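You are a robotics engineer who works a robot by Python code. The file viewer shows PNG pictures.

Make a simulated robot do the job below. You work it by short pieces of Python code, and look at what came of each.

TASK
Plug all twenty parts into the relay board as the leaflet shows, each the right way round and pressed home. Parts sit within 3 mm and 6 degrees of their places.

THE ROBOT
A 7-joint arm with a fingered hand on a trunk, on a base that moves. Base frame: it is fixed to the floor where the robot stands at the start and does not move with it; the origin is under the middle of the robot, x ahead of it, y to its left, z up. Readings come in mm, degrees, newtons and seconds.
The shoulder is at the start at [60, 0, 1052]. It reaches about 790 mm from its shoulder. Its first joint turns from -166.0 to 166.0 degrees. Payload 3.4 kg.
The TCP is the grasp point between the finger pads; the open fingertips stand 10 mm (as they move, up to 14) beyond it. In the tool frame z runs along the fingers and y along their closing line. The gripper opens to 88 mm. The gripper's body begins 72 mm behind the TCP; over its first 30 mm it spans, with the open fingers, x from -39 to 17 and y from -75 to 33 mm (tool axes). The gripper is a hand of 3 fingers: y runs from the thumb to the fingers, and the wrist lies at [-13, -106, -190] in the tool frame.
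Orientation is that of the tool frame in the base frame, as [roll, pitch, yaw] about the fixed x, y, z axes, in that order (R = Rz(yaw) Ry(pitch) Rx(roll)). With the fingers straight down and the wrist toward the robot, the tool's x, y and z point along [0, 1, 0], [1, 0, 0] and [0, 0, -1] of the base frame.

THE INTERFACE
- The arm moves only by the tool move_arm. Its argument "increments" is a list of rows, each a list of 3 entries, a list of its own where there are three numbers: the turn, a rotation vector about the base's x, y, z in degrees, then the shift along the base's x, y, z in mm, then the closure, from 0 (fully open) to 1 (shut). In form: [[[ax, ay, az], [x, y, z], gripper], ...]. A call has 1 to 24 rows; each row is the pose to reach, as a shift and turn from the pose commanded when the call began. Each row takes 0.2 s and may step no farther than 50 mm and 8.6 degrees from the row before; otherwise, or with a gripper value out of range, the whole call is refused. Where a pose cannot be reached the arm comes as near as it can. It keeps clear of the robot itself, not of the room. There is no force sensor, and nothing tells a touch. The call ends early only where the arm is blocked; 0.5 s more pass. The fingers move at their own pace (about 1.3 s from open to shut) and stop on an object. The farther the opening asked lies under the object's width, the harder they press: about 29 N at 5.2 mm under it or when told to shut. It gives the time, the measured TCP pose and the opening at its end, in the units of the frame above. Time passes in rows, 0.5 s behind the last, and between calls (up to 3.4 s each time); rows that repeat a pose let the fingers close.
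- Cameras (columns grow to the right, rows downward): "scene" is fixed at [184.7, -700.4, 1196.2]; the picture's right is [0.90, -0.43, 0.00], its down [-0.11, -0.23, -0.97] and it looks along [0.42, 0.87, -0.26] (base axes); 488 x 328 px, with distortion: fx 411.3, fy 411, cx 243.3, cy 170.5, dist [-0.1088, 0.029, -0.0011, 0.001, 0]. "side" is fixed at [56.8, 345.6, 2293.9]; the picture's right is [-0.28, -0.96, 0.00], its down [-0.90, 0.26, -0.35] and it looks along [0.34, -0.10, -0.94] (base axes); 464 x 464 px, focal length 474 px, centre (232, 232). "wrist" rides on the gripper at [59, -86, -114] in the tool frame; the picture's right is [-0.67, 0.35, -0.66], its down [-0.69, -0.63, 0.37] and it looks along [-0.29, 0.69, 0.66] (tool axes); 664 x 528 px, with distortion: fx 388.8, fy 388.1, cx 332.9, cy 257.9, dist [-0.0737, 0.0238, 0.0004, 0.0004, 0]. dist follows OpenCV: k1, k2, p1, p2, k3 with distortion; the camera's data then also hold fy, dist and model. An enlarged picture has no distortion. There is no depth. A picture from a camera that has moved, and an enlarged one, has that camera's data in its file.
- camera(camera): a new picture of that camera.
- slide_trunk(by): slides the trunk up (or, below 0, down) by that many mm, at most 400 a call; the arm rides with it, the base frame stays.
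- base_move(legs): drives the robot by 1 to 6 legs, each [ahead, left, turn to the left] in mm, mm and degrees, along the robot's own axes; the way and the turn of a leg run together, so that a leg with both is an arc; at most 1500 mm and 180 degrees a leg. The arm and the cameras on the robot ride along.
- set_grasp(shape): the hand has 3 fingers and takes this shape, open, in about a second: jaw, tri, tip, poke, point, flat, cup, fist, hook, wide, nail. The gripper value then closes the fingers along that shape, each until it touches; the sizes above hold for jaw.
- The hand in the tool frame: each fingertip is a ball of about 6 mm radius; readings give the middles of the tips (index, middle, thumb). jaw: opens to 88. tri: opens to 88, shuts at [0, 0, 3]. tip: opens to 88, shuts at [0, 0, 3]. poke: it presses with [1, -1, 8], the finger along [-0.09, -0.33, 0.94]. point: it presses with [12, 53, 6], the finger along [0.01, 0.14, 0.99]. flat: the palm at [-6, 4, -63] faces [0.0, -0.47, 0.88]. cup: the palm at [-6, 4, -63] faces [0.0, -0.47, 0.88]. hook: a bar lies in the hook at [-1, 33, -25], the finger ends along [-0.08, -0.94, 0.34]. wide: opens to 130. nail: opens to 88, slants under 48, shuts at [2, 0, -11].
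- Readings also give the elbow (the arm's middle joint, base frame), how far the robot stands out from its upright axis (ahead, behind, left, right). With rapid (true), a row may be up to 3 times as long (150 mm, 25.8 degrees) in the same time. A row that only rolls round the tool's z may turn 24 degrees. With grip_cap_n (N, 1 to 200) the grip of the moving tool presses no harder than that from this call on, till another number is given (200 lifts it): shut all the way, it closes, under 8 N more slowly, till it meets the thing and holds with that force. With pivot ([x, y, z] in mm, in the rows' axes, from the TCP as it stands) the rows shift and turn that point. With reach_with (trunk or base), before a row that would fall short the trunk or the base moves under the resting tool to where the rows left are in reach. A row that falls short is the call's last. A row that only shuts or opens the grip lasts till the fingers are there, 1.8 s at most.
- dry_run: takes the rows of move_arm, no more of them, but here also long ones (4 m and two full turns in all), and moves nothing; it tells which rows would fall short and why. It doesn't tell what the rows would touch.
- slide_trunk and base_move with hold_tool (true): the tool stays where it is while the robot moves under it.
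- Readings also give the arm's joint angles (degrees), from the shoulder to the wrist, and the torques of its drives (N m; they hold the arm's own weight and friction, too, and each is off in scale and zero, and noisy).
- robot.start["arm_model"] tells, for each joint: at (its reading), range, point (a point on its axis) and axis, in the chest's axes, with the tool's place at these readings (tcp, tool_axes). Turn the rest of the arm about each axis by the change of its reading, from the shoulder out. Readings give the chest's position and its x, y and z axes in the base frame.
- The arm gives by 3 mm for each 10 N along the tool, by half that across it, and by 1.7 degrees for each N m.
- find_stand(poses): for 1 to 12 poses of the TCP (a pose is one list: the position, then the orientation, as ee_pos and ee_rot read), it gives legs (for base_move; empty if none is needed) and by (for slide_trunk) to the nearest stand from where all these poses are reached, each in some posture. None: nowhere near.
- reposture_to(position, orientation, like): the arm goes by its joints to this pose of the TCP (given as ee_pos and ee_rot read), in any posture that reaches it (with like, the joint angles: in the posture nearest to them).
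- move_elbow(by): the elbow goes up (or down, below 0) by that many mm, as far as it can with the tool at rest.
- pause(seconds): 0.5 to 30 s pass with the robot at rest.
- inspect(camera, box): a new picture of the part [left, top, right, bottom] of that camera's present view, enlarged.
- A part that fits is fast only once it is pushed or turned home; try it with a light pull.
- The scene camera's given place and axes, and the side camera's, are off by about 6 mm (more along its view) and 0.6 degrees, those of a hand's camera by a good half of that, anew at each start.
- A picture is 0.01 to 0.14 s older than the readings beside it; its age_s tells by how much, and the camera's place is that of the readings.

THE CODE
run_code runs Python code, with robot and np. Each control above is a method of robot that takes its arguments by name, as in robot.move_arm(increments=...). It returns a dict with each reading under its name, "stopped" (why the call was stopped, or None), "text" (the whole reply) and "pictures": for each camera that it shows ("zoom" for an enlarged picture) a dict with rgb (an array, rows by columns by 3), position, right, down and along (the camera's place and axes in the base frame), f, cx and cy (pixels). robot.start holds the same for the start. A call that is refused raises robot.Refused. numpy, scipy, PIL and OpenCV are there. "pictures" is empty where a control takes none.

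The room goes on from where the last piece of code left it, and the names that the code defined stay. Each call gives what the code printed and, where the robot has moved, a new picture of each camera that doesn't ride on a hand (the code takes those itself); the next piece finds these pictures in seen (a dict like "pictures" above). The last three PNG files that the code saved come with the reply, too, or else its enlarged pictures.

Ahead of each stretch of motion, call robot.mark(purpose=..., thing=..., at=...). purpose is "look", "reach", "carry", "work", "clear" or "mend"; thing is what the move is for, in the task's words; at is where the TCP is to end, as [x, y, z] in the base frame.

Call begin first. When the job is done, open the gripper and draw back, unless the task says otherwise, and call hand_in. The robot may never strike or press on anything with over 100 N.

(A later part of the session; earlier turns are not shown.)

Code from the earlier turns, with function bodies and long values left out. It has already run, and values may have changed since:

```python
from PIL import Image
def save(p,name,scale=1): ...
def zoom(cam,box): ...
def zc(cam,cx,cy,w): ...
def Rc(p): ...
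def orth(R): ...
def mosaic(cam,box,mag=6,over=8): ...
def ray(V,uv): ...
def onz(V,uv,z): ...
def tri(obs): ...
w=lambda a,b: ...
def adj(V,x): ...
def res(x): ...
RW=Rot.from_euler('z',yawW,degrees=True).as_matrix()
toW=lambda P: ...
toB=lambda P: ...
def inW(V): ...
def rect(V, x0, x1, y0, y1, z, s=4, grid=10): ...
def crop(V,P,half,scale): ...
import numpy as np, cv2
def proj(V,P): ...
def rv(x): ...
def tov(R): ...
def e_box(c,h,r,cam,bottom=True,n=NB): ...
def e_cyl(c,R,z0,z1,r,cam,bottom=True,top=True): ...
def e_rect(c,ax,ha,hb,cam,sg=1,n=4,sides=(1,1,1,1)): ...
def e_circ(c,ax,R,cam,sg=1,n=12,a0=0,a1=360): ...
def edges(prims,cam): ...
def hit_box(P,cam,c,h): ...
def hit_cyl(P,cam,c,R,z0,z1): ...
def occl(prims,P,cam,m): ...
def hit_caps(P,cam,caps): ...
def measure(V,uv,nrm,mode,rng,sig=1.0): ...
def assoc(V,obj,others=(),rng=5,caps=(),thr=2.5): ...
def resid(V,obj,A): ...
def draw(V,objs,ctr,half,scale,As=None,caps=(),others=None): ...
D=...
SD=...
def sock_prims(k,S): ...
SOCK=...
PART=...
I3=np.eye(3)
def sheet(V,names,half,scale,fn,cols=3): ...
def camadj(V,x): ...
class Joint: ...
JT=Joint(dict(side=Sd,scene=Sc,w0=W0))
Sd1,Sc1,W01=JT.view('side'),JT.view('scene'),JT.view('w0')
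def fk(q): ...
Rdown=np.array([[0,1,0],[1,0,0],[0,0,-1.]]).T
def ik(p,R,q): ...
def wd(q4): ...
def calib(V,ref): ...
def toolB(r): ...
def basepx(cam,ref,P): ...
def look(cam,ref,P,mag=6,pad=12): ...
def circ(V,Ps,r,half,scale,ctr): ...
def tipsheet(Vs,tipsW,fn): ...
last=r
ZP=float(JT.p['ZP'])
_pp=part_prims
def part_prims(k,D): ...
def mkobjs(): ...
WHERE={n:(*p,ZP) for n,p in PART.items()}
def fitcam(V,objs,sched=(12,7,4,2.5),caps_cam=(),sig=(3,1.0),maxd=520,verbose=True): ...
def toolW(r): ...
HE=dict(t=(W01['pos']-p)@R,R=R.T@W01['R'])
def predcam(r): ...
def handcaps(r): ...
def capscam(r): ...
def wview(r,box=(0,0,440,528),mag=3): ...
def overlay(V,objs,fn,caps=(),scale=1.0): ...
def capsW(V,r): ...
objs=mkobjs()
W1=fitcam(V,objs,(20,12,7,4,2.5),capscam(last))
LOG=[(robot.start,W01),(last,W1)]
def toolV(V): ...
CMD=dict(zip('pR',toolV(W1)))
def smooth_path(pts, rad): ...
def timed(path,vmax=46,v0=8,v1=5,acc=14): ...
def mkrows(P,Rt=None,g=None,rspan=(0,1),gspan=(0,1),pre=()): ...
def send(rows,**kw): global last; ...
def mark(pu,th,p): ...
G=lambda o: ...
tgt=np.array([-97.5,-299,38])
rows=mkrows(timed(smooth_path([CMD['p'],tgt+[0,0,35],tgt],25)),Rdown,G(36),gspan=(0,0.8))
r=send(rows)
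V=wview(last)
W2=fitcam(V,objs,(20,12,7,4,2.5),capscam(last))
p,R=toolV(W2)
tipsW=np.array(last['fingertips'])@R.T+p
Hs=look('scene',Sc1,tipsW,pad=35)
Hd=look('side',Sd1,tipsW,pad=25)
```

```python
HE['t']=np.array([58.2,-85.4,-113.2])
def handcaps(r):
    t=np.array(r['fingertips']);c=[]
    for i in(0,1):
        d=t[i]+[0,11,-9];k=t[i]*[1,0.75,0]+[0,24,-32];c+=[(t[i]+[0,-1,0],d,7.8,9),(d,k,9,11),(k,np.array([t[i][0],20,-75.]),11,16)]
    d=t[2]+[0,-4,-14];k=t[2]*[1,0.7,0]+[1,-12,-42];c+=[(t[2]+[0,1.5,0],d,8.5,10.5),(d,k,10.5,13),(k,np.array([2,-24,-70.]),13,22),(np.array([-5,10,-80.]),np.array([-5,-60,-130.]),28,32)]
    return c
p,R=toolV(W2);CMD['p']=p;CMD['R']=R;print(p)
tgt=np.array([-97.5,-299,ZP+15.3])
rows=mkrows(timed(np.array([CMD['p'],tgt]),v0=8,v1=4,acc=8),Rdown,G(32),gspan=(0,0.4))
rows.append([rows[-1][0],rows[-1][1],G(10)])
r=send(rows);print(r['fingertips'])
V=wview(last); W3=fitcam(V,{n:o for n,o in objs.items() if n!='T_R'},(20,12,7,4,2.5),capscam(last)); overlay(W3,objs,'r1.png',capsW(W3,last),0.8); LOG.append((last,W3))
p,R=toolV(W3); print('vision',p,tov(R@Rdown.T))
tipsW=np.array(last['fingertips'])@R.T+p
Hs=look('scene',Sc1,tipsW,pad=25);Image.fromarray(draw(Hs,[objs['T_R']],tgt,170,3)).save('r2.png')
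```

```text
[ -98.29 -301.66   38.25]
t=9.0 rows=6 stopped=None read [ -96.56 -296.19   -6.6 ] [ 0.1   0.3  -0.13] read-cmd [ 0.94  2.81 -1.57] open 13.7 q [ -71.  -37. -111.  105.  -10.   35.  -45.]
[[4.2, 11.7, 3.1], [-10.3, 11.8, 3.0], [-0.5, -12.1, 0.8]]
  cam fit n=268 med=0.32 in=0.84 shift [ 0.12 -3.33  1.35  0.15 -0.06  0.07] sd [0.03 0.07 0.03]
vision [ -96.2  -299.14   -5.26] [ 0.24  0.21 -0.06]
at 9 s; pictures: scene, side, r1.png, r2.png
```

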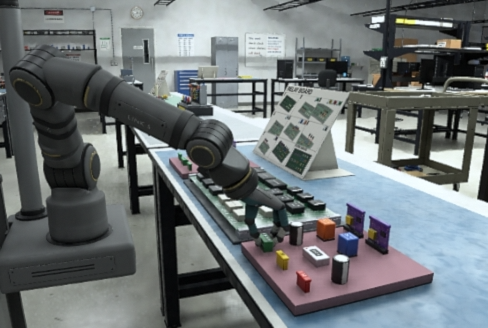

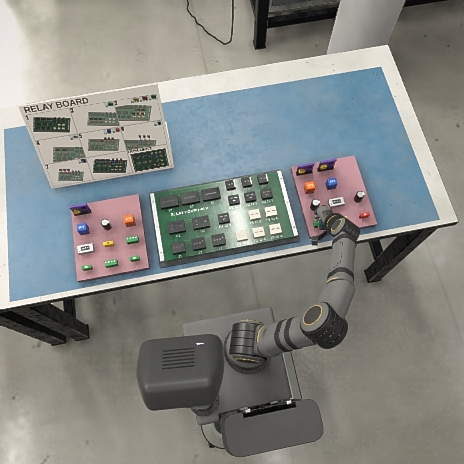

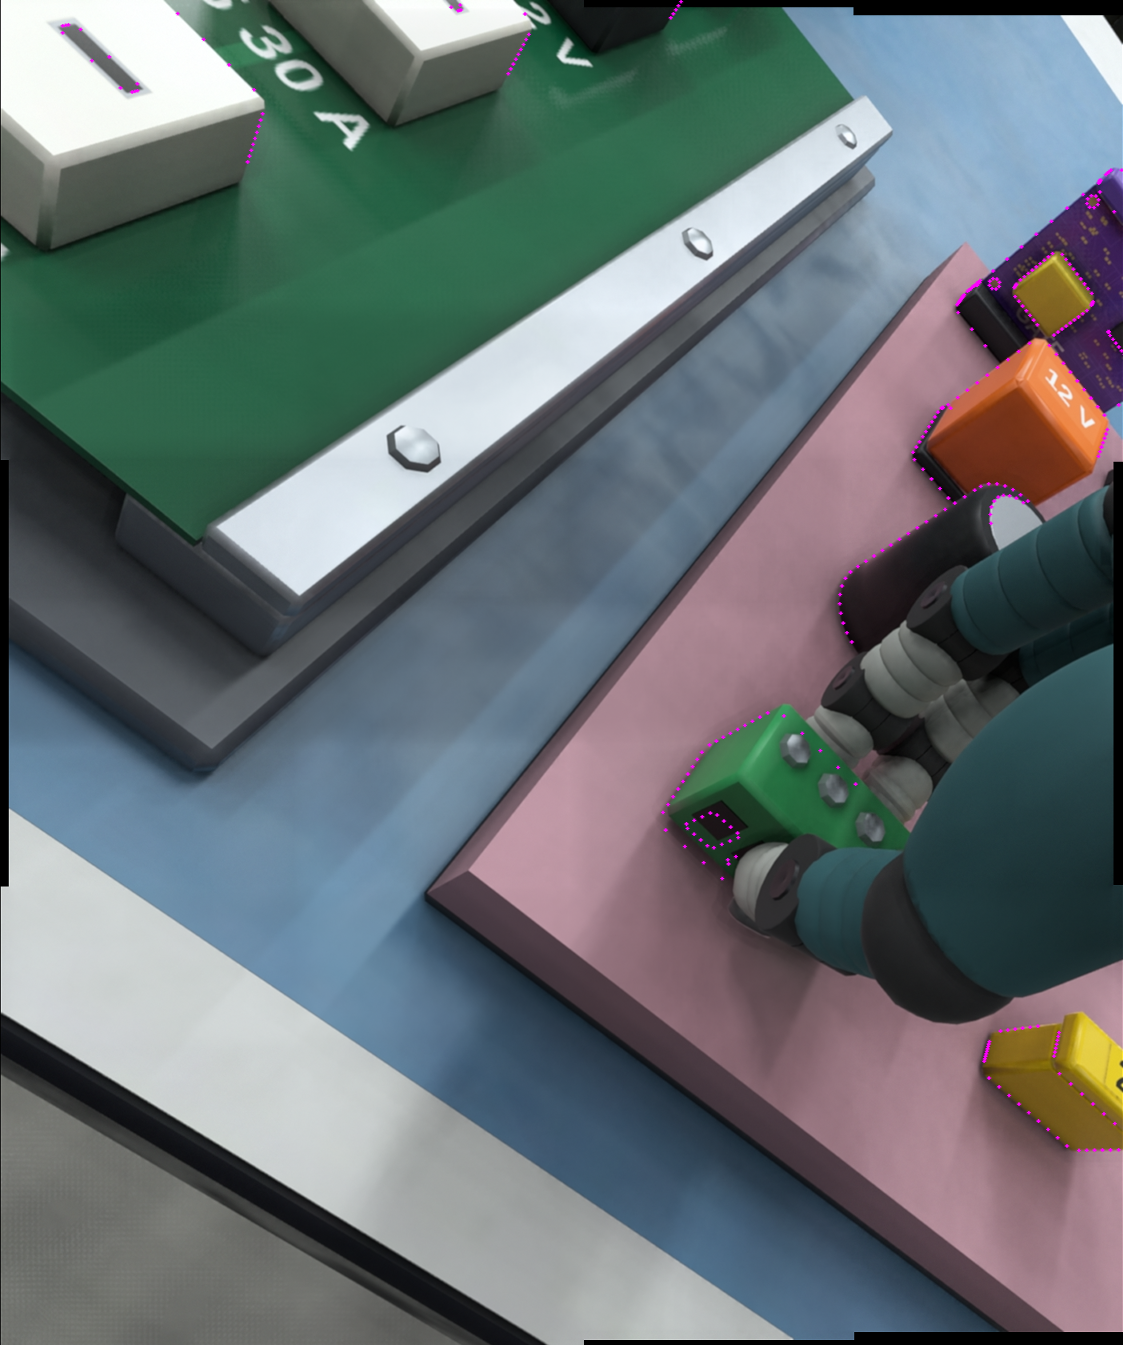

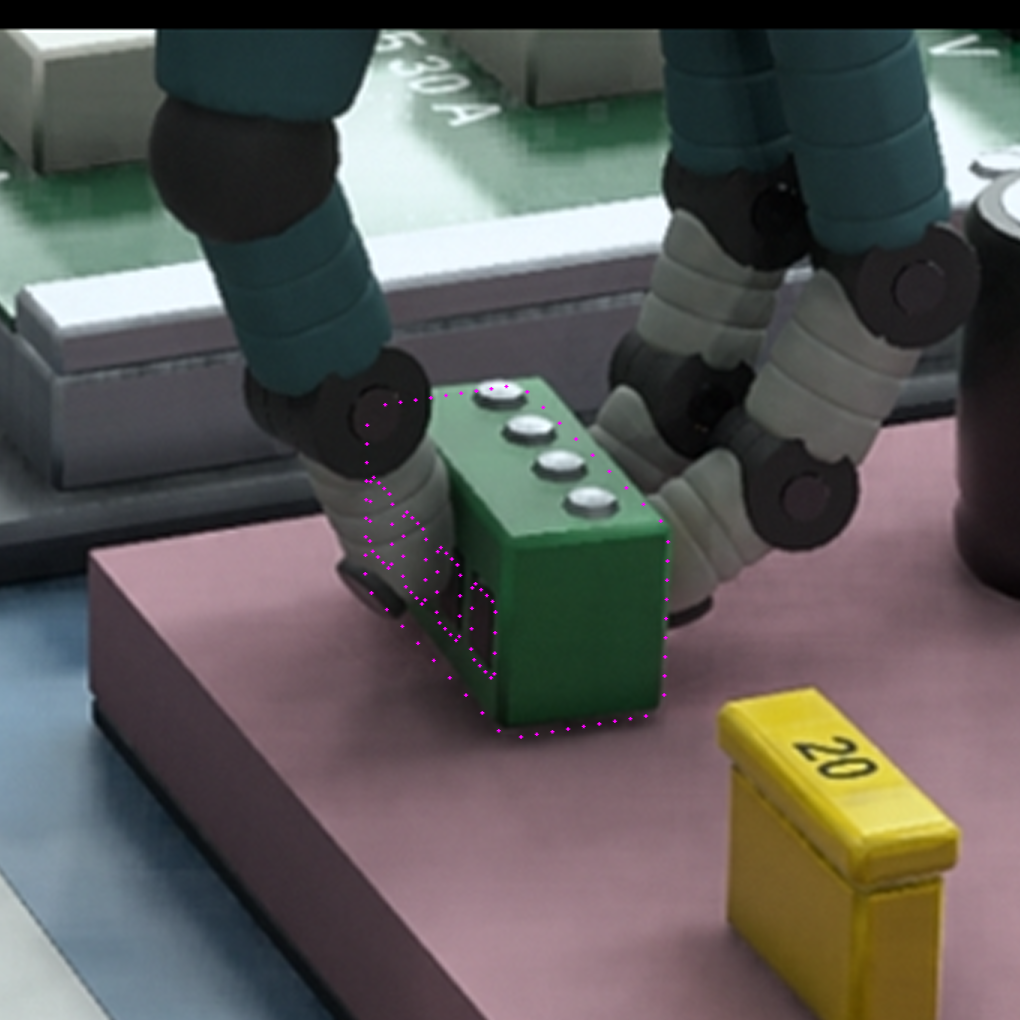

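```python
def fitpart(k,Vs,R0,t0,others,caps,sched=(1.6,1.0,0.6,0.35,0.3),sig=(2,3),verbose=True):
    prims=part_prims(k,D);x=np.zeros(6);sg=np.array([sig[0]]*3+[sig[1]]*3);c=np.array([0,0,D[k+'_z']*0.6])
    def ob(x):
        R=rv(x[3:])@R0;return (prims,R,t0+R0@c+x[:3]-R@c)
    for rmm in sched:
        Js=[];rs=[];ns=[]
        for V in Vs:
            o=ob(x);ppm=V['f']/((o[2]-V['pos'])@V['R'][:,2]);rng=max(2.0,rmm*ppm)
            A=assoc(V,o,others,rng,caps,thr=2.0)
            if A is None: ns.append(0);continue
            r0=resid(V,o,A);Js.append(np.stack([(resid(V,ob(x+0.01*np.eye(6)[i]),A)-r0)/0.01 for i in range(6)],1));rs.append(np.stack([r0,np.full(len(r0),rng)],1));ns.append(len(r0))
        J=np.vstack(Js);r,rg=np.vstack(rs).T;dx=np.zeros(6)
        for it in range(20):
            e=r+J@dx;w=1/(1+(e/np.maximum(0.5,rg*0.6*0.8**it))**2);Hh=(J*w[:,None]).T@J+np.diag(1/sg**2)
            dx=-np.linalg.solve(Hh,(J*w[:,None]).T@r+x/sg**2)
        x=x+dx
    e=r+J@dx;o=ob(x);sd=np.sqrt(np.diag(np.linalg.inv(Hh)))*0.6
    if verbose: print('  part fit n',ns,'med=%.2f in=%.2f'%(np.median(np.abs(e)),(np.abs(e)<1).mean()),'pos',o[2],'rot',tov(o[1]),'sd',sd)
    return o,float((np.abs(e)<1).sum())
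def show(Vs,o,others,caps,fn,halfmm=36,px=560):
    c=o[2]+o[1]@[0,0,0.3*max(p[1][2]+p[2][2] if p[0]=='box' else p[4] for p in o[0] if p[0] in('box','cyl'))];row=[]
    for V in Vs:
        half=halfmm*V['f']/((c-V['pos'])@V['R'][:,2]);row.append(draw(V,[o]+list(others),c,half,(px/2+0.001)/half,caps=caps))
    Image.fromarray(np.hstack(row)).save(fn)
def inhand(o,p,R): return (o[2]-p)@R,R.T@o[1]
WHERE['T_R']=None;objs=mkobjs()
cw=capsW(W3,last);o,_=fitpart('T',[W3,Hs],I3,np.array([-97,-300,ZP+0.5]),list(objs.values()),cw)
th,Rh=inhand(o,p,R);print('in hand',th,tov(Rdown@Rh))
def carry_path(p_from,p_to,ztravel,rad=18):
    a=np.array([p_from[0],p_from[1],max(ztravel,p_from[2]+1)]);b=np.array([p_to[0],p_to[1],max(ztravel,p_to[2]+1)])
    return smooth_path([p_from,a,b,p_to],[rad,min(rad,b[2]-p_to[2])])
tgt=np.array([-88,30,20.])-Rdown@th
rows=mkrows(timed(carry_path(CMD['p'],tgt,55),v0=6,v1=5))
print(robot.dry_run(increments=rows)['text'])
mark('carry','terminal block to J3',[-88,31,15]);r=send(rows);print(r['fingertips'])
```

```text
part fit n [44, 58] med=0.25 in=0.91 pos [ -97.05 -300.12  -19.46] rot [ 0.51  1.26 -3.27] sd [0.04 0.03 0.06 0.16 0.23 0.11]
in hand [-1.04 -0.79 14.2 ] [ 0.28  1.03 -3.22]
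every row is in reach
fingertips at the last pose, as now bent (base frame): [[573.0, 250.0, 912.0], [572.0, 236.0, 912.0], [549.0, 248.0, 914.0]]
t=12.9 rows=12 stopped=None read [-87.    34.51  33.6 ] [ 0.1   0.3  -0.13] read-cmd [ 0.21  3.47 -0.6 ] open 13.1 q [-16. -18. -12. 138. -14.  24.  16.]
[[4.2, 11.7, 3.1], [-10.3, 11.8, 3.0], [1.3, -13.3, 2.1]]
at 13 s; pictures: scene, side
```

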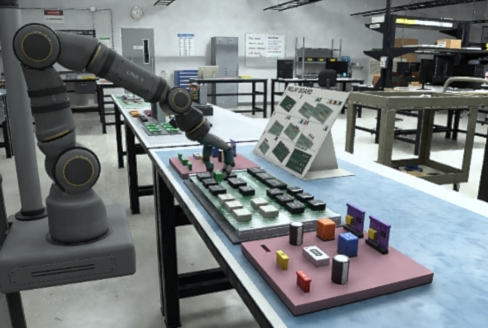

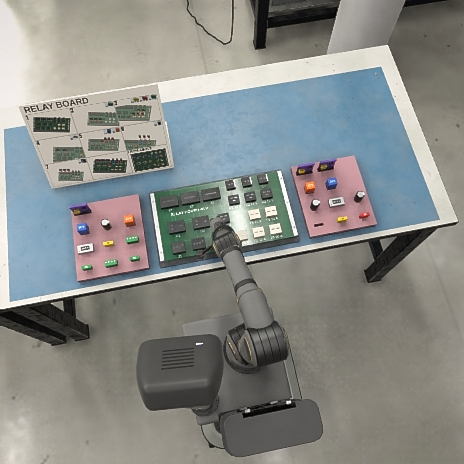

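```python
def observe(k,th,Rh,box=(0,0,440,528),sched=(1.6,1.0,0.6,0.35,0.3),fn='r1.png',halfmm=40,side=False):
    global Wv,Hs,Hd
    V=wview(last,box);p,R=toolV(V);held=(part_prims(k,D),R@Rh,p+R@th)
    cc=capscam(last);ctr=(th+Rh@[0,0,D[k+'_z']/2]-HE['t'])@HE['R'];ey=HE['R'].T@Rh@[0,1,0];ez=HE['R'].T@Rh@[0,0,1]
    hy,rr={'T':(12,17),'F':(8,15),'U':(15,18),'K':(4,25),'C':(0,25),'X':(10,36)}[k]
    Wv=fitcam(V,objs,(20,12,7,4,2.5),cc+[(ctr-hy*ey,ctr+hy*ey,rr,rr)]);LOG.append((last,{q:v for q,v in Wv.items() if q not in('g','rgb')}))
    p,R=toolV(Wv);print('  tool',p,tov(R@Rdown.T),'vs cmd',p-CMD['p'],tov(R@CMD['R'].T))
    t0=p+R@th;Hs=look('scene',Sc1,np.array([t0+[-20,-20,-22],t0+[20,20,D[k+'_z']+5],t0+[20,-30,0],t0+[-20,30,0]]),pad=4)
    cw=capsW(Wv,last);near=[q for q in objs.values() if np.linalg.norm(q[2]-t0)<250];Vs=[Wv,Hs]
    o,_=fitpart(k,Vs,R@Rh,t0,near,cw,sched);th2,Rh2=inhand(o,p,R);print('  in hand',th2,tov(Rdown@Rh2),'change',th2-th,tov(Rdown@Rh2@Rh.T@Rdown.T))
    show(Vs,o,near,cw,fn,halfmm,760);return p,R,o,th2,Rh2
p,R,o,th,Rh=observe('T',th,Rh)
```

```text
cam fit n=486 med=0.30 in=0.86 shift [ 1.36 -2.62  0.27  0.12  0.03  0.03] sd [0.03 0.04 0.03]
  tool [-85.37  32.06  33.98] [ 0.15  0.19 -0.08] vs cmd [ 1.84  1.02 -0.21] [ 0.15  0.19 -0.08]
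  part fit n [40, 59] med=0.20 in=0.90 pos [-86.54  31.16  19.48] rot [-0.02  1.64 -4.43] sd [0.05 0.03 0.07 0.16 0.24 0.11]
  in hand [-0.94 -1.12 14.5 ] [-0.16  1.45 -4.35] change [ 0.1  -0.34  0.3 ] [-0.43  0.43 -1.13]
at 13 s; pictures: r1.png
```

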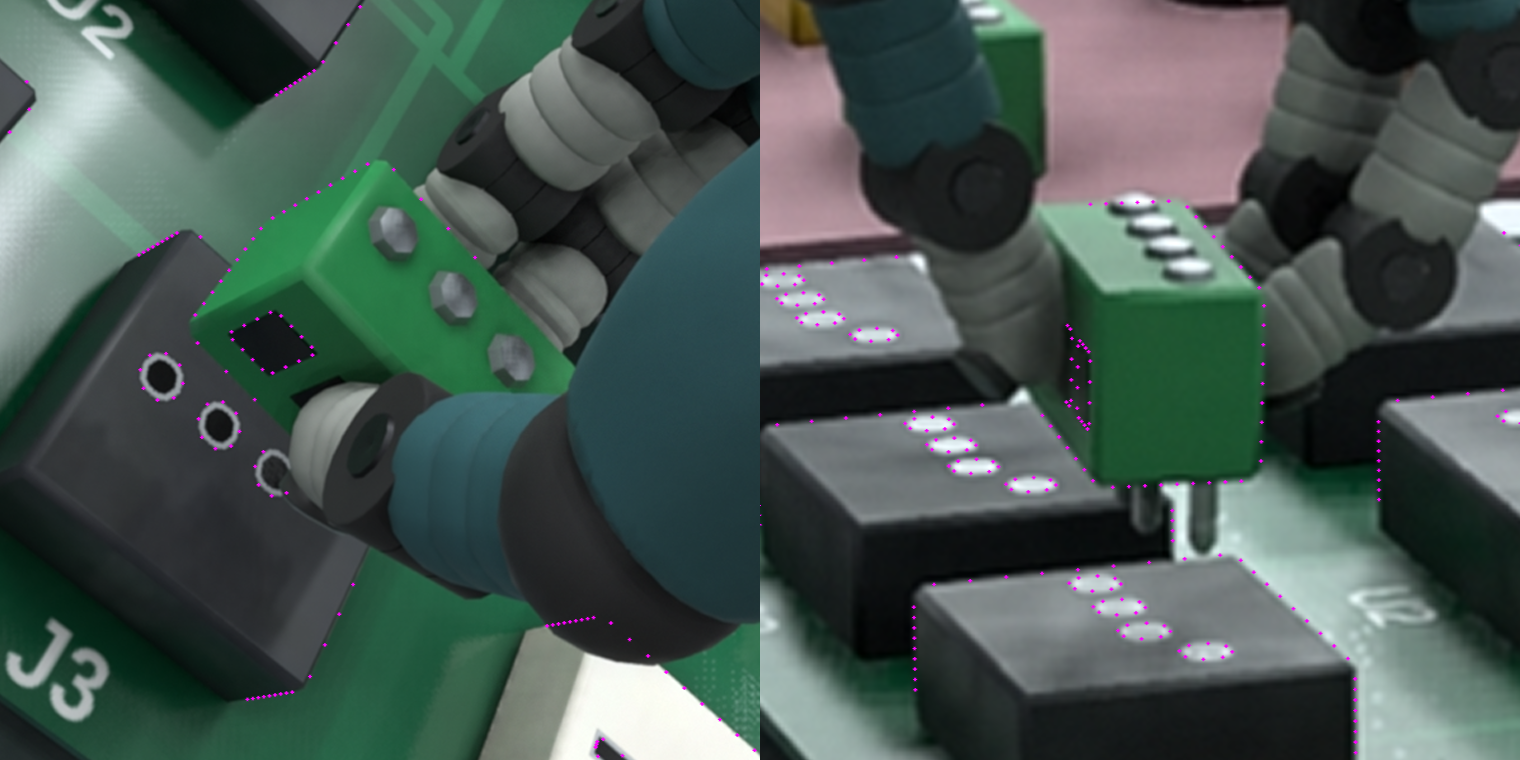

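```python
c=o[2]+o[1]@[0,0,0.3*21];half=40*Hs['f']/((c-Hs['pos'])@Hs['R'][:,2]);u0=proj(Hs,c)[0]
for L in(8,9,10): print(L,(proj(Hs,o[2]+o[1]@[4,-13.5,-L])[0]-u0)*380/half+[1140,380])
def toolfor(sock,z,th,Rh):
    Rt=Rh.T;return np.array([*SOCK[sock],z])-Rt@th,Rt
def sync(p,R): CMD['p']=p.copy();CMD['R']=R.copy()
sync(p,R);pt,Rt=toolfor('J3',12,th,Rh)
r=send(mkrows(timed(np.array([CMD['p'],pt]),v0=4,v1=3,acc=3),Rt))
p,R,o,th,Rh=observe('T',th,Rh)
```

```text
8 [1203.25  544.34]
9 [1203.08  553.52]
10 [1202.92  562.7 ]
t=14.1 rows=3 stopped=None read [-87.63  33.65  26.2 ] [-0.25 -1.31  4.27] read-cmd [-0.31  2.69 -0.32] open 14.0 q [-20. -19. -16. 140. -12.  20.   8.]
  cam fit n=469 med=0.27 in=0.88 shift [-0.53 -3.3   0.27  0.15  0.01  0.13] sd [0.02 0.03 0.03]
  tool [-87.89  30.67  26.55] [-0.11 -1.45  4.29] vs cmd [-0.57 -0.29  0.03] [-0.27 -0.02 -0.07]
  part fit n [42, 59] med=0.20 in=0.91 pos [-88.83  29.24  12.1 ] rot [-0.3  -0.59  6.23] sd [0.05 0.02 0.06 0.17 0.23 0.11]
  in hand [-1.32 -1.41 14.42] [-0.14  0.87  1.94] change [-0.38 -0.29 -0.08] [ 0.08 -0.57  6.29]
at 14 s; pictures: scene, side, r1.png
```

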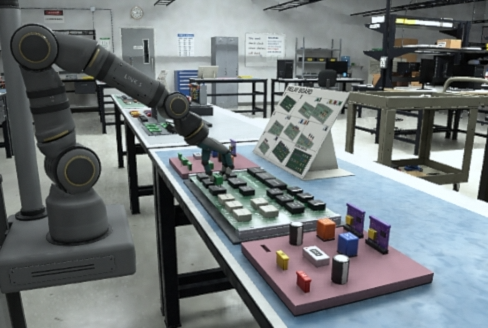

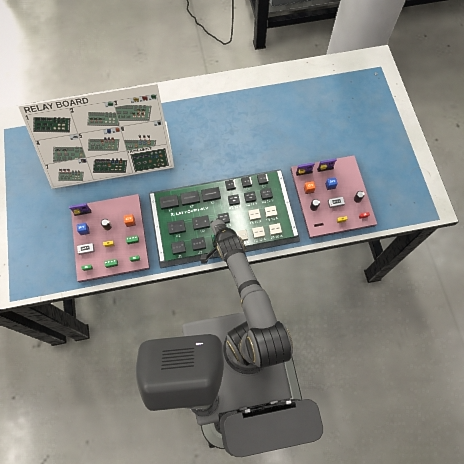

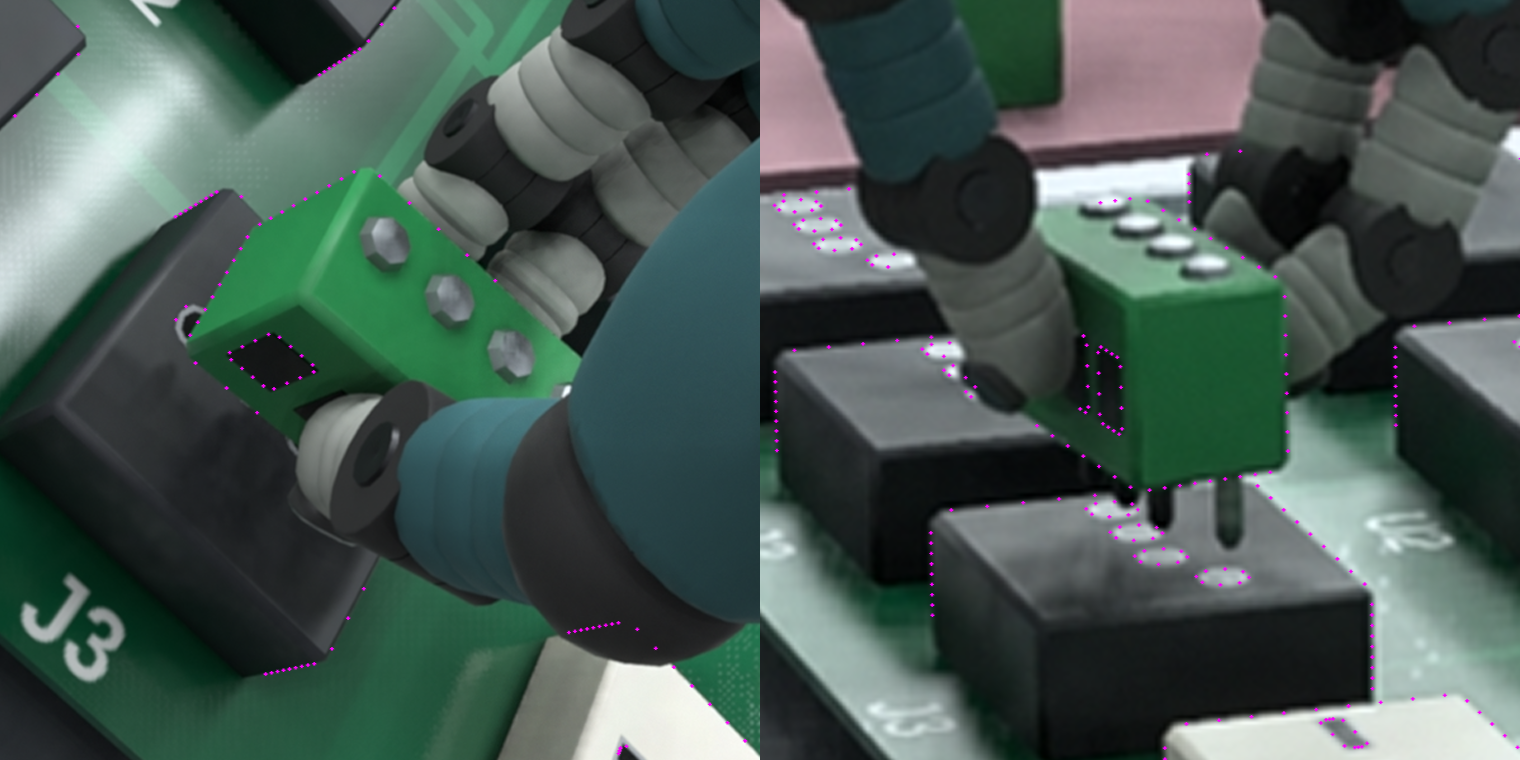

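```python
print(last['text'])
for l,_ in LOG[2:]: print(l['time_s'],l['opening'],l['fingertips'])
p,R,o,th,Rh=observe('T',th,Rh)
```

```text
time_s: 14.1
ee_pos: [559.3, 246.9, 907.4]
ee_rot: [178.7, 0.3, 89.4]
opening: 14.0
shape: jaw
fingertips: [[4.6, 11.8, 3.2], [-8.9, 11.6, 3.3], [-0.8, -13.2, 2.5]]
joint angles: [-19.5, -19.0, -16.3, 140.1, -11.9, 20.2, 7.6]
joint torques: [0.19, -2.77, 0.58, -4.44, -0.04, -0.48, 0.09]
elbow: [166.8, 225.6, 1230.3]
joints allow a turn about the tool's z of: [160.0, -210.0]
trunk travel left (down, up): [-445.0, 145.0]
robot x, y, heading: [155.7, 253.7, -5.0]
stands out: [447.0, 269.0, 274.0, 271.0]
chest position: [155.8, 255.6, 972.3]
chest axes: [[0.9962, -0.0876, 0.0007], [0.0876, 0.9962, -0.0005], [-0.0006, 0.0006, 1.0]]
6.1 33.0 [[4.7, 22.7, 3.8], [-9.1, 24.0, 3.6], [0.3, -23.5, 2.6]]
9.0 13.7 [[4.2, 11.7, 3.1], [-10.3, 11.8, 3.0], [-0.5, -12.1, 0.8]]
12.9 13.1 [[4.2, 11.7, 3.1], [-10.3, 11.8, 3.0], [1.3, -13.3, 2.1]]
14.1 14.0 [[4.6, 11.8, 3.2], [-8.9, 11.6, 3.3], [-0.8, -13.2, 2.5]]
  cam fit n=469 med=0.27 in=0.88 shift [-0.53 -3.3   0.26  0.15  0.01  0.13] sd [0.02 0.03 0.03]
  tool [-87.88  30.67  26.55] [-0.11 -1.45  4.29] vs cmd [-0.56 -0.29  0.02] [-0.27 -0.02 -0.07]
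  part fit n [42, 59] med=0.21 in=0.91 pos [-88.82  29.24  12.1 ] rot [-0.3  -0.6   6.25] sd [0.05 0.02 0.06 0.17 0.23 0.12]
  in hand [-1.32 -1.41 14.42] [-0.13  0.86  1.97] change [ 0.  0. -0.] [ 0.01 -0.01  0.03]
at 14 s; pictures: r1.png
```

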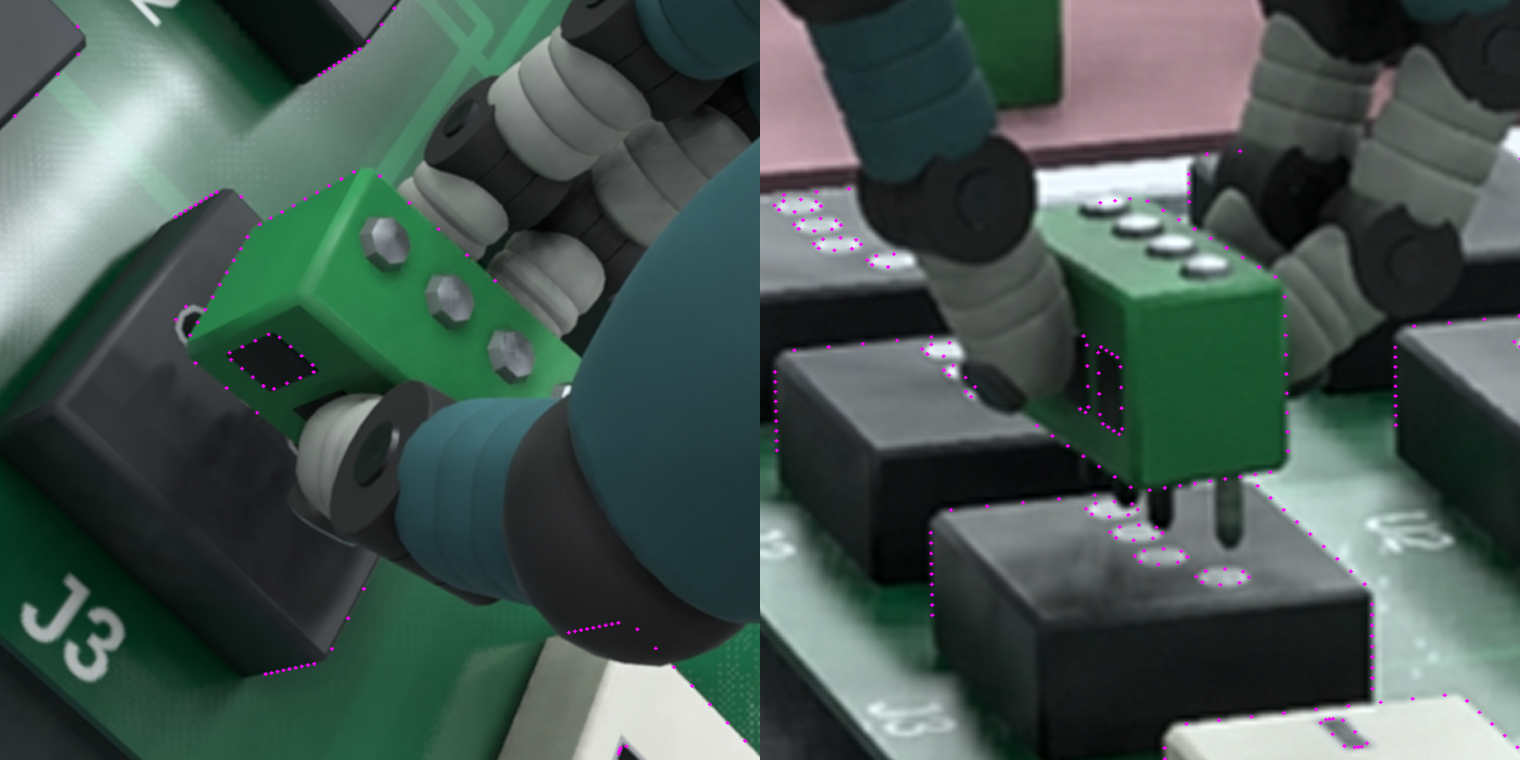

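```python
sync(p,R);pt,Rt=toolfor('J3',11,th,Rh)
P=CMD['p']+(pt-CMD['p'])*np.array([0.2,0.5,0.8,1.0])[:,None]
r=send(mkrows(P,Rt));print(r['fingertips'])
p,R,o,th,Rh=observe('T',th,Rh)
Hd=look('side',Sd1,np.array([[-97.5,-300,ZP]]));Image.fromarray(rect(Hd,-120,-75,-330,-270,ZP,12,5)).save('r2.png')
```

```text
t=15.6 rows=4 stopped=None read [-85.5   33.43  25.  ] [ 0.29 -0.8  -1.83] read-cmd [ 1.26  2.19 -0.45] open 13.2 q [-13. -18.  -9. 139. -16.  21.  19.]
[[4.6, 11.8, 3.2], [-8.7, 10.7, 2.4], [0.8, -11.7, 1.8]]
  cam fit n=437 med=0.32 in=0.84 shift [-0.68 -3.32  1.2   0.23 -0.11 -0.01] sd [0.02 0.03 0.03]
  tool [-85.81  30.68  26.17] [ 0.43 -0.88 -1.63] vs cmd [ 0.95 -0.57  0.73] [ 0.29 -0.03  0.34]
  part fit n [14, 51] med=0.55 in=0.68 pos [-88.07  29.24  11.69] rot [-1.36  1.97 -2.41] sd [0.07 0.04 0.1  0.35 0.56 0.31]
  in hand [-1.62 -2.44 14.43] [-1.83  2.82 -0.77] change [-0.3  -1.03  0.01] [-1.75  1.93 -2.73]
at 16 s; pictures: scene, side, r1.png, r2.png
```

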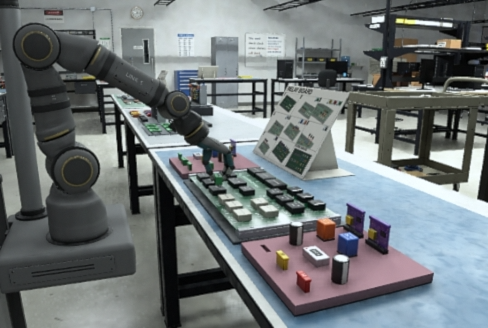

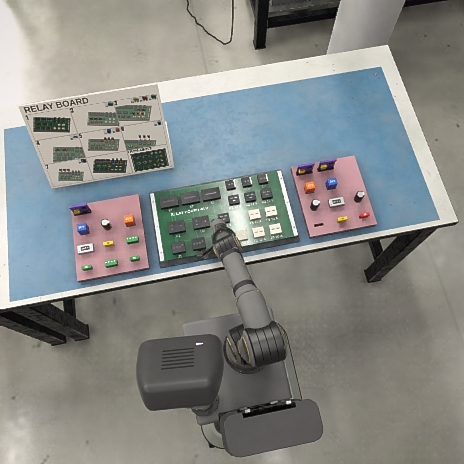

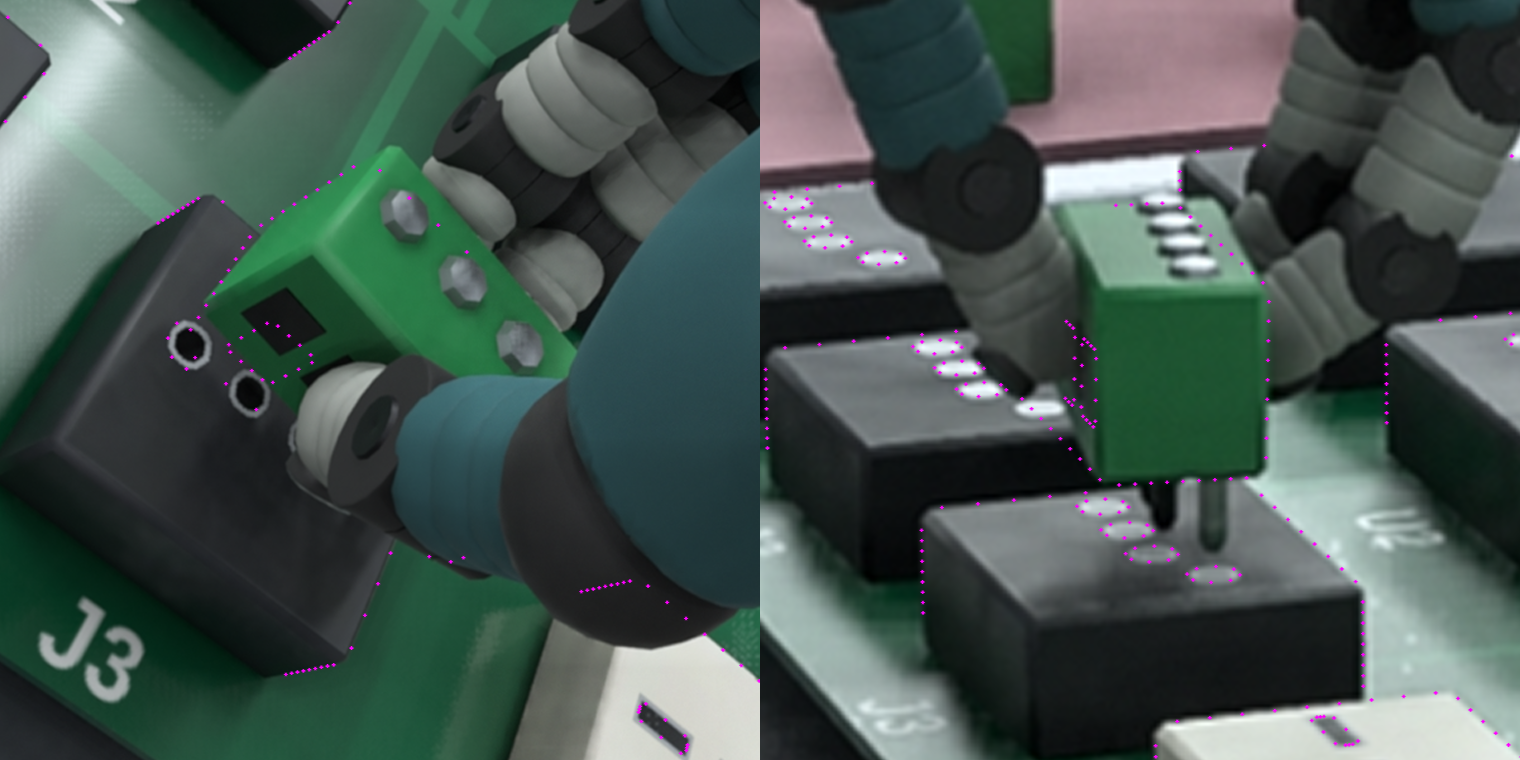

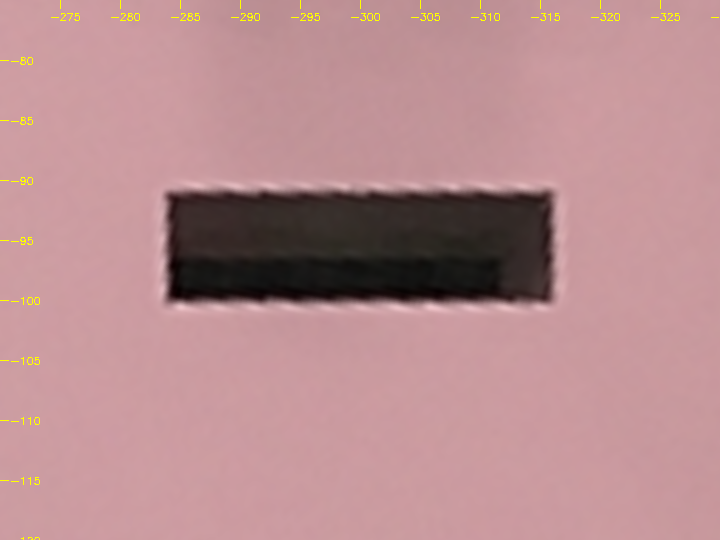

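```python
def multifit(k,Vs,R0,t0,near,cw,yaws=(-10,-5,0,5,10),sched=(2.2,1.4,0.9,0.5,0.35,0.3),shifts=((0,0,0),)):
    best=None;c=np.array([0,0,D[k+'_z']*0.6])
    for a in yaws:
      for s in shifts:
        o,q=fitpart(k,Vs,rv([0,0,a])@R0,t0+s,near,cw,sched,verbose=False)
        if best is None or q>best[1]: best=(o,q)
    return fitpart(k,Vs,best[0][1],best[0][2],near,cw,(0.6,0.35,0.3))
cw=capsW(Wv,last);near=list(objs.values())
o,q=multifit('T',[Wv,Hs],R@Rdown.T,p+R@np.array([-1,-1,14.4]),near,cw);th,Rh=inhand(o,p,R);print(th,tov(Rdown@Rh));show([Wv,Hs],o,near,cw,'r1.png',40,760)
print(last['text'])
```

```text
part fit n [42, 38] med=0.28 in=0.91 pos [-86.17  28.89  11.91] rot [-0.66  1.12 -9.5 ] sd [0.06 0.03 0.08 0.17 0.25 0.12]
[-1.91 -0.52 14.24] [-1.18  1.96 -7.87]
time_s: 15.6
ee_pos: [561.4, 246.5, 906.2]
ee_rot: [179.2, -0.3, 83.3]
opening: 13.2
shape: jaw
fingertips: [[4.6, 11.8, 3.2], [-8.7, 10.7, 2.4], [0.8, -11.7, 1.8]]
joint angles: [-13.2, -17.7, -8.6, 139.4, -16.5, 21.2, 19.3]
joint torques: [0.41, -2.34, 0.16, -4.13, -0.05, -0.59, 0.04]
elbow: [169.5, 242.9, 1227.3]
joints allow a turn about the tool's z of: [160.0, -220.0]
trunk travel left (down, up): [-445.0, 145.0]
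robot x, y, heading: [155.7, 253.7, -5.0]
stands out: [448.0, 269.0, 274.0, 271.0]
chest position: [155.8, 255.7, 972.3]
chest axes: [[0.9962, -0.0876, 0.0006], [0.0876, 0.9962, -0.0006], [-0.0006, 0.0006, 1.0]]
at 16 s; pictures: r1.png
```

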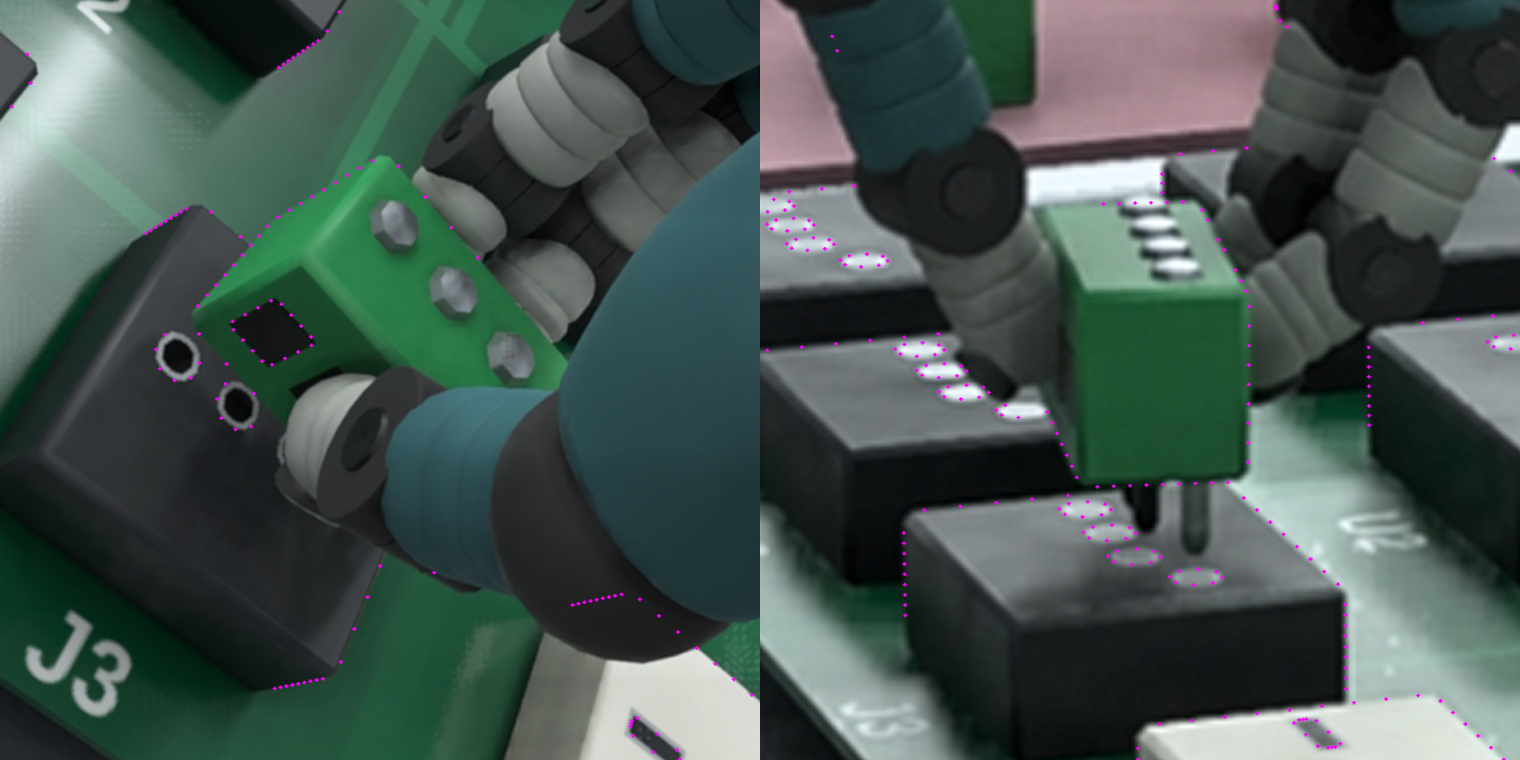

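```python
def observe(k,th,Rh,box=(0,0,440,528),fn='r1.png',halfmm=40,yaws=(-8,-4,0,4,8),shifts=((0,0,0),),pic=True):
    global Wv,Hs,Hd
    V=wview(last,box);p,R=toolV(V)
    cc=capscam(last);ctr=(th+Rh@[0,0,D[k+'_z']/2]-HE['t'])@HE['R'];ey=HE['R'].T@Rh@[0,1,0]
    hy,rr={'T':(12,17),'F':(8,15),'U':(15,18),'K':(4,25),'C':(0,25),'X':(10,36)}[k]
    V['pos']=V['pos']+ROFF
    Wv=fitcam(V,objs,(20,12,7,4,2.5),cc+[(ctr-hy*ey,ctr+hy*ey,rr,rr)]);LOG.append((last,{q:v for q,v in Wv.items() if q not in('g','rgb')}))
    p,R=toolV(Wv);print('  tool',p,tov(R@Rdown.T),'vs cmd',p-CMD['p'],tov(R@CMD['R'].T))
    t0=p+R@th;Hs=look('scene',Sc1,np.array([t0+[-20,-20,-22],t0+[20,20,D[k+'_z']+5],t0+[20,-30,0],t0+[-20,30,0]]),pad=4)
    cw=capsW(Wv,last);near=[q for q in objs.values() if np.linalg.norm(q[2]-t0)<250];Vs=[Wv,Hs]
    o,_=multifit(k,Vs,R@Rh,t0,near,cw,yaws,shifts=shifts);th2,Rh2=inhand(o,p,R);print('  in hand',th2,tov(Rdown@Rh2),'change',th2-th,tov(Rdown@Rh2@Rh.T@Rdown.T))
    if pic: show(Vs,o,near,cw,fn,halfmm,600)
    return p,R,o,th2,Rh2
ROFF=np.array([0,-3,0.6])
last=robot.pause(seconds=0.5);print(last['time_s'],last['opening'],last['fingertips'])
p,R,o,th,Rh=observe('T',th,Rh,yaws=(-4,0,4,8,12))
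```

```text
16.1 11.8 [[6.6, 10.9, 3.3], [-8.5, 11.2, 2.6], [0.8, -11.7, 1.8]]
  cam fit n=438 med=0.30 in=0.84 shift [-0.48  0.07  0.29  0.19  0.01 -0.02] sd [0.02 0.03 0.03]
  tool [-85.67  30.78  25.95] [ 0.33 -0.94 -1.8 ] vs cmd [ 1.09 -0.47  0.51] [ 0.19 -0.09  0.17]
  part fit n [42, 37] med=0.24 in=0.95 pos [-86.5   29.41  11.18] rot [-0.63  1.96 -9.31] sd [0.05 0.03 0.07 0.16 0.26 0.11]
  in hand [-1.48 -1.02 14.75] [-1.06  2.86 -7.51] change [ 0.43 -0.5   0.52] [0.18 0.89 0.34]
at 16 s; pictures: scene, side, r1.png
```

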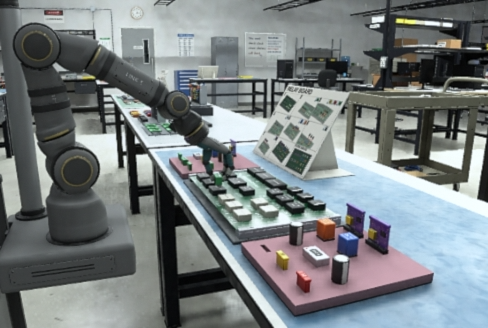

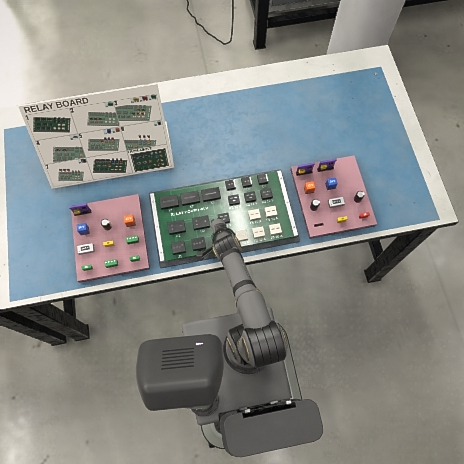

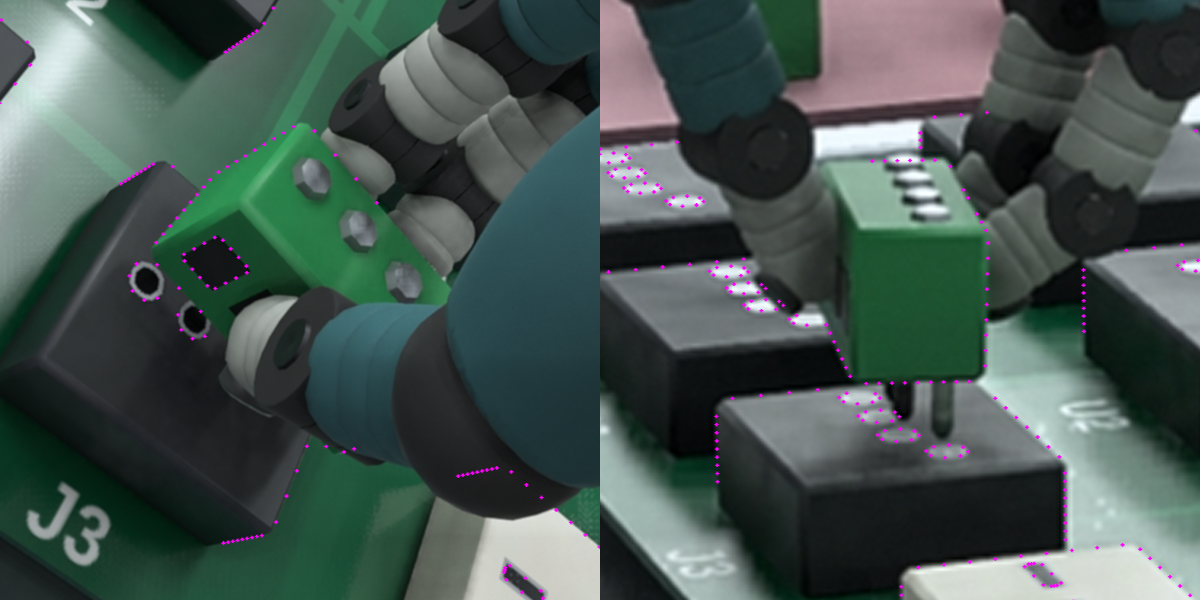

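```python
sync(p,R);Rh_n=Rdown.T@rv([-0.5,1.5,-4]);th_n=np.array([-1.2,-1,14.5]);pt,Rt=toolfor('J3',11.5,th_n,Rh_n)
P=CMD['p']+(pt-CMD['p'])*np.array([0.2,0.5,0.8,1.0])[:,None]
r=send(mkrows(P,Rt),grip_cap_n=12);print(r['fingertips'])
p,R,o,th,Rh=observe('T',th,Rh,yaws=(-4,0,4,8,12))
```

```text
t=17.3 rows=4 stopped=None read [-88.12  33.51  24.7 ] [ 0.14 -1.3   3.87] read-cmd [-0.66  2.38 -1.33] open 12.5 q [-19. -19. -16. 140. -12.  20.   8.]
[[5.5, 11.1, 2.6], [-9.5, 11.0, 3.0], [0.2, -12.9, 2.3]]
  cam fit n=468 med=0.30 in=0.88 shift [0.68 1.27 0.73 0.01 0.19 0.16] sd [0.02 0.03 0.03]
  tool [-87.24  31.55  26.31] [ 0.15 -1.48  3.71] vs cmd [0.22 0.42 0.28] [-0.35  0.01 -0.3 ]
  part fit n [42, 52] med=0.16 in=0.99 pos [-87.53  29.16  11.38] rot [-1.32 -0.09 -2.29] sd [0.05 0.03 0.07 0.15 0.24 0.11]
  in hand [-2.39 -0.83 14.91] [-1.5   1.43 -5.98] change [-0.91  0.19  0.16] [-0.48 -1.38  1.56]
at 17 s; pictures: scene, side, r1.png
```

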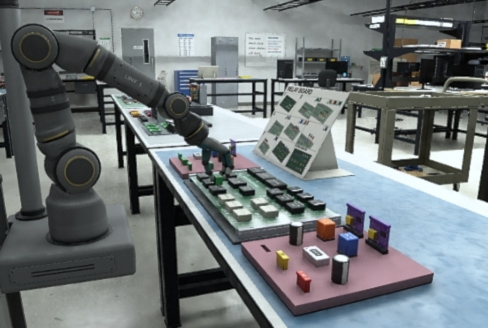

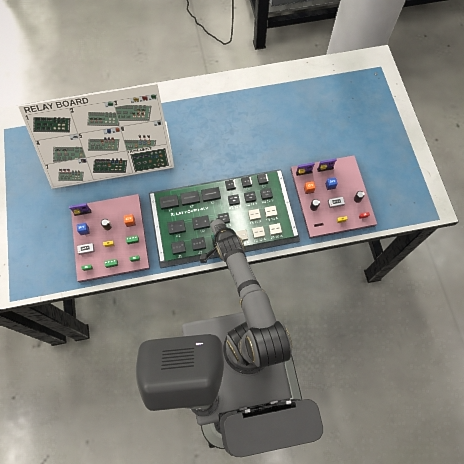

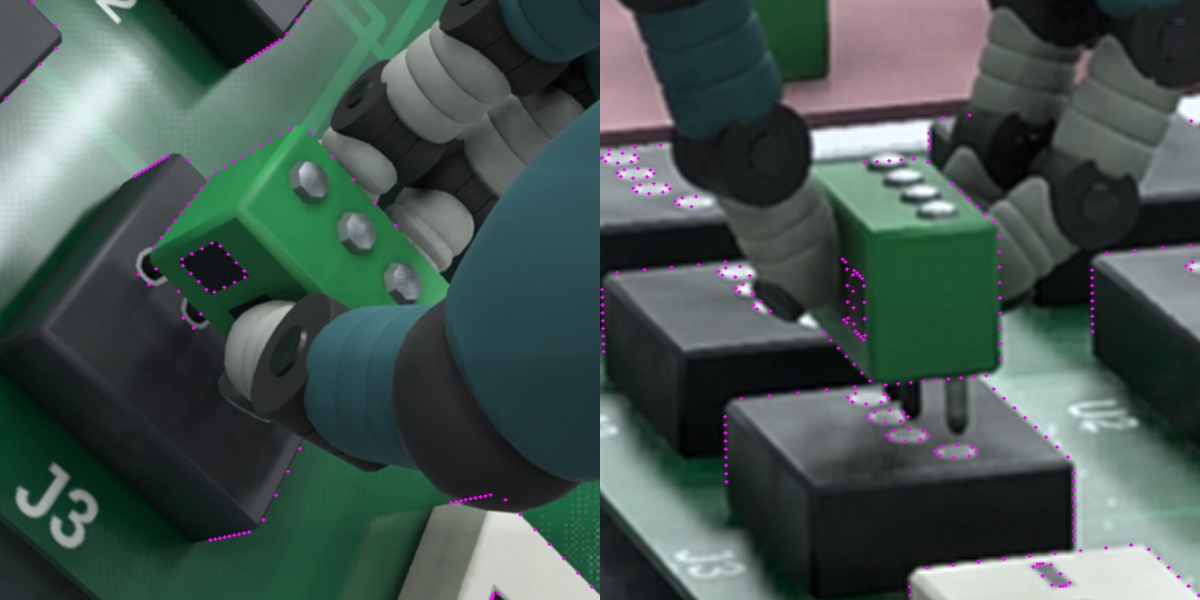

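```python
sync(p,R);Rh_n=Rdown.T@rv([-1.2,1.8,-5.8]);th_n=np.array([-2.0,-0.85,14.8]);pt,Rt=toolfor('J3',10.5,th_n,Rh_n)
P=np.array([(CMD['p']+pt)/2,pt,pt-[0,0,1.5],pt-[0,0,3],pt-[0,0,5]])
mark('work','terminal block into J3',pt-[0,0,10.5])
r=send(mkrows(P,Rt,rspan=(0,0.4)));print(r['fingertips'])
p,R,o,th,Rh=observe('T',th,Rh,yaws=(-4,0,4,8),shifts=((0,0,0),(0,0,2.5)))
```

```text
t=18.7 rows=5 stopped=None read [-89.28  35.32  21.7 ] [ 1.68 -1.52  5.75] read-cmd [-1.47  3.58  1.34] open 12.7 q [-24. -19. -22. 141.  -7.  19.   1.]
[[5.5, 11.1, 2.6], [-9.5, 11.0, 3.0], [0.2, -12.9, 2.3]]
  cam fit n=473 med=0.29 in=0.88 shift [ 1.   -1.12 -0.54  0.14  0.04 -0.15] sd [0.02 0.03 0.03]
  tool [-87.96  31.32  21.97] [ 1.59 -1.6   5.92] vs cmd [-0.15 -0.42  1.61] [0.38 0.22 0.13]
  part fit n [42, 57] med=0.15 in=0.90 pos [-88.12  29.53   7.42] rot [ 0.98 -0.65  0.33] sd [0.06 0.02 0.07 0.16 0.24 0.11]
  in hand [-2.15 -0.77 14.48] [-0.64  0.9  -5.59] change [ 0.24  0.06 -0.44] [ 0.83 -0.56  0.38]
at 19 s; pictures: scene, side, r1.png
```

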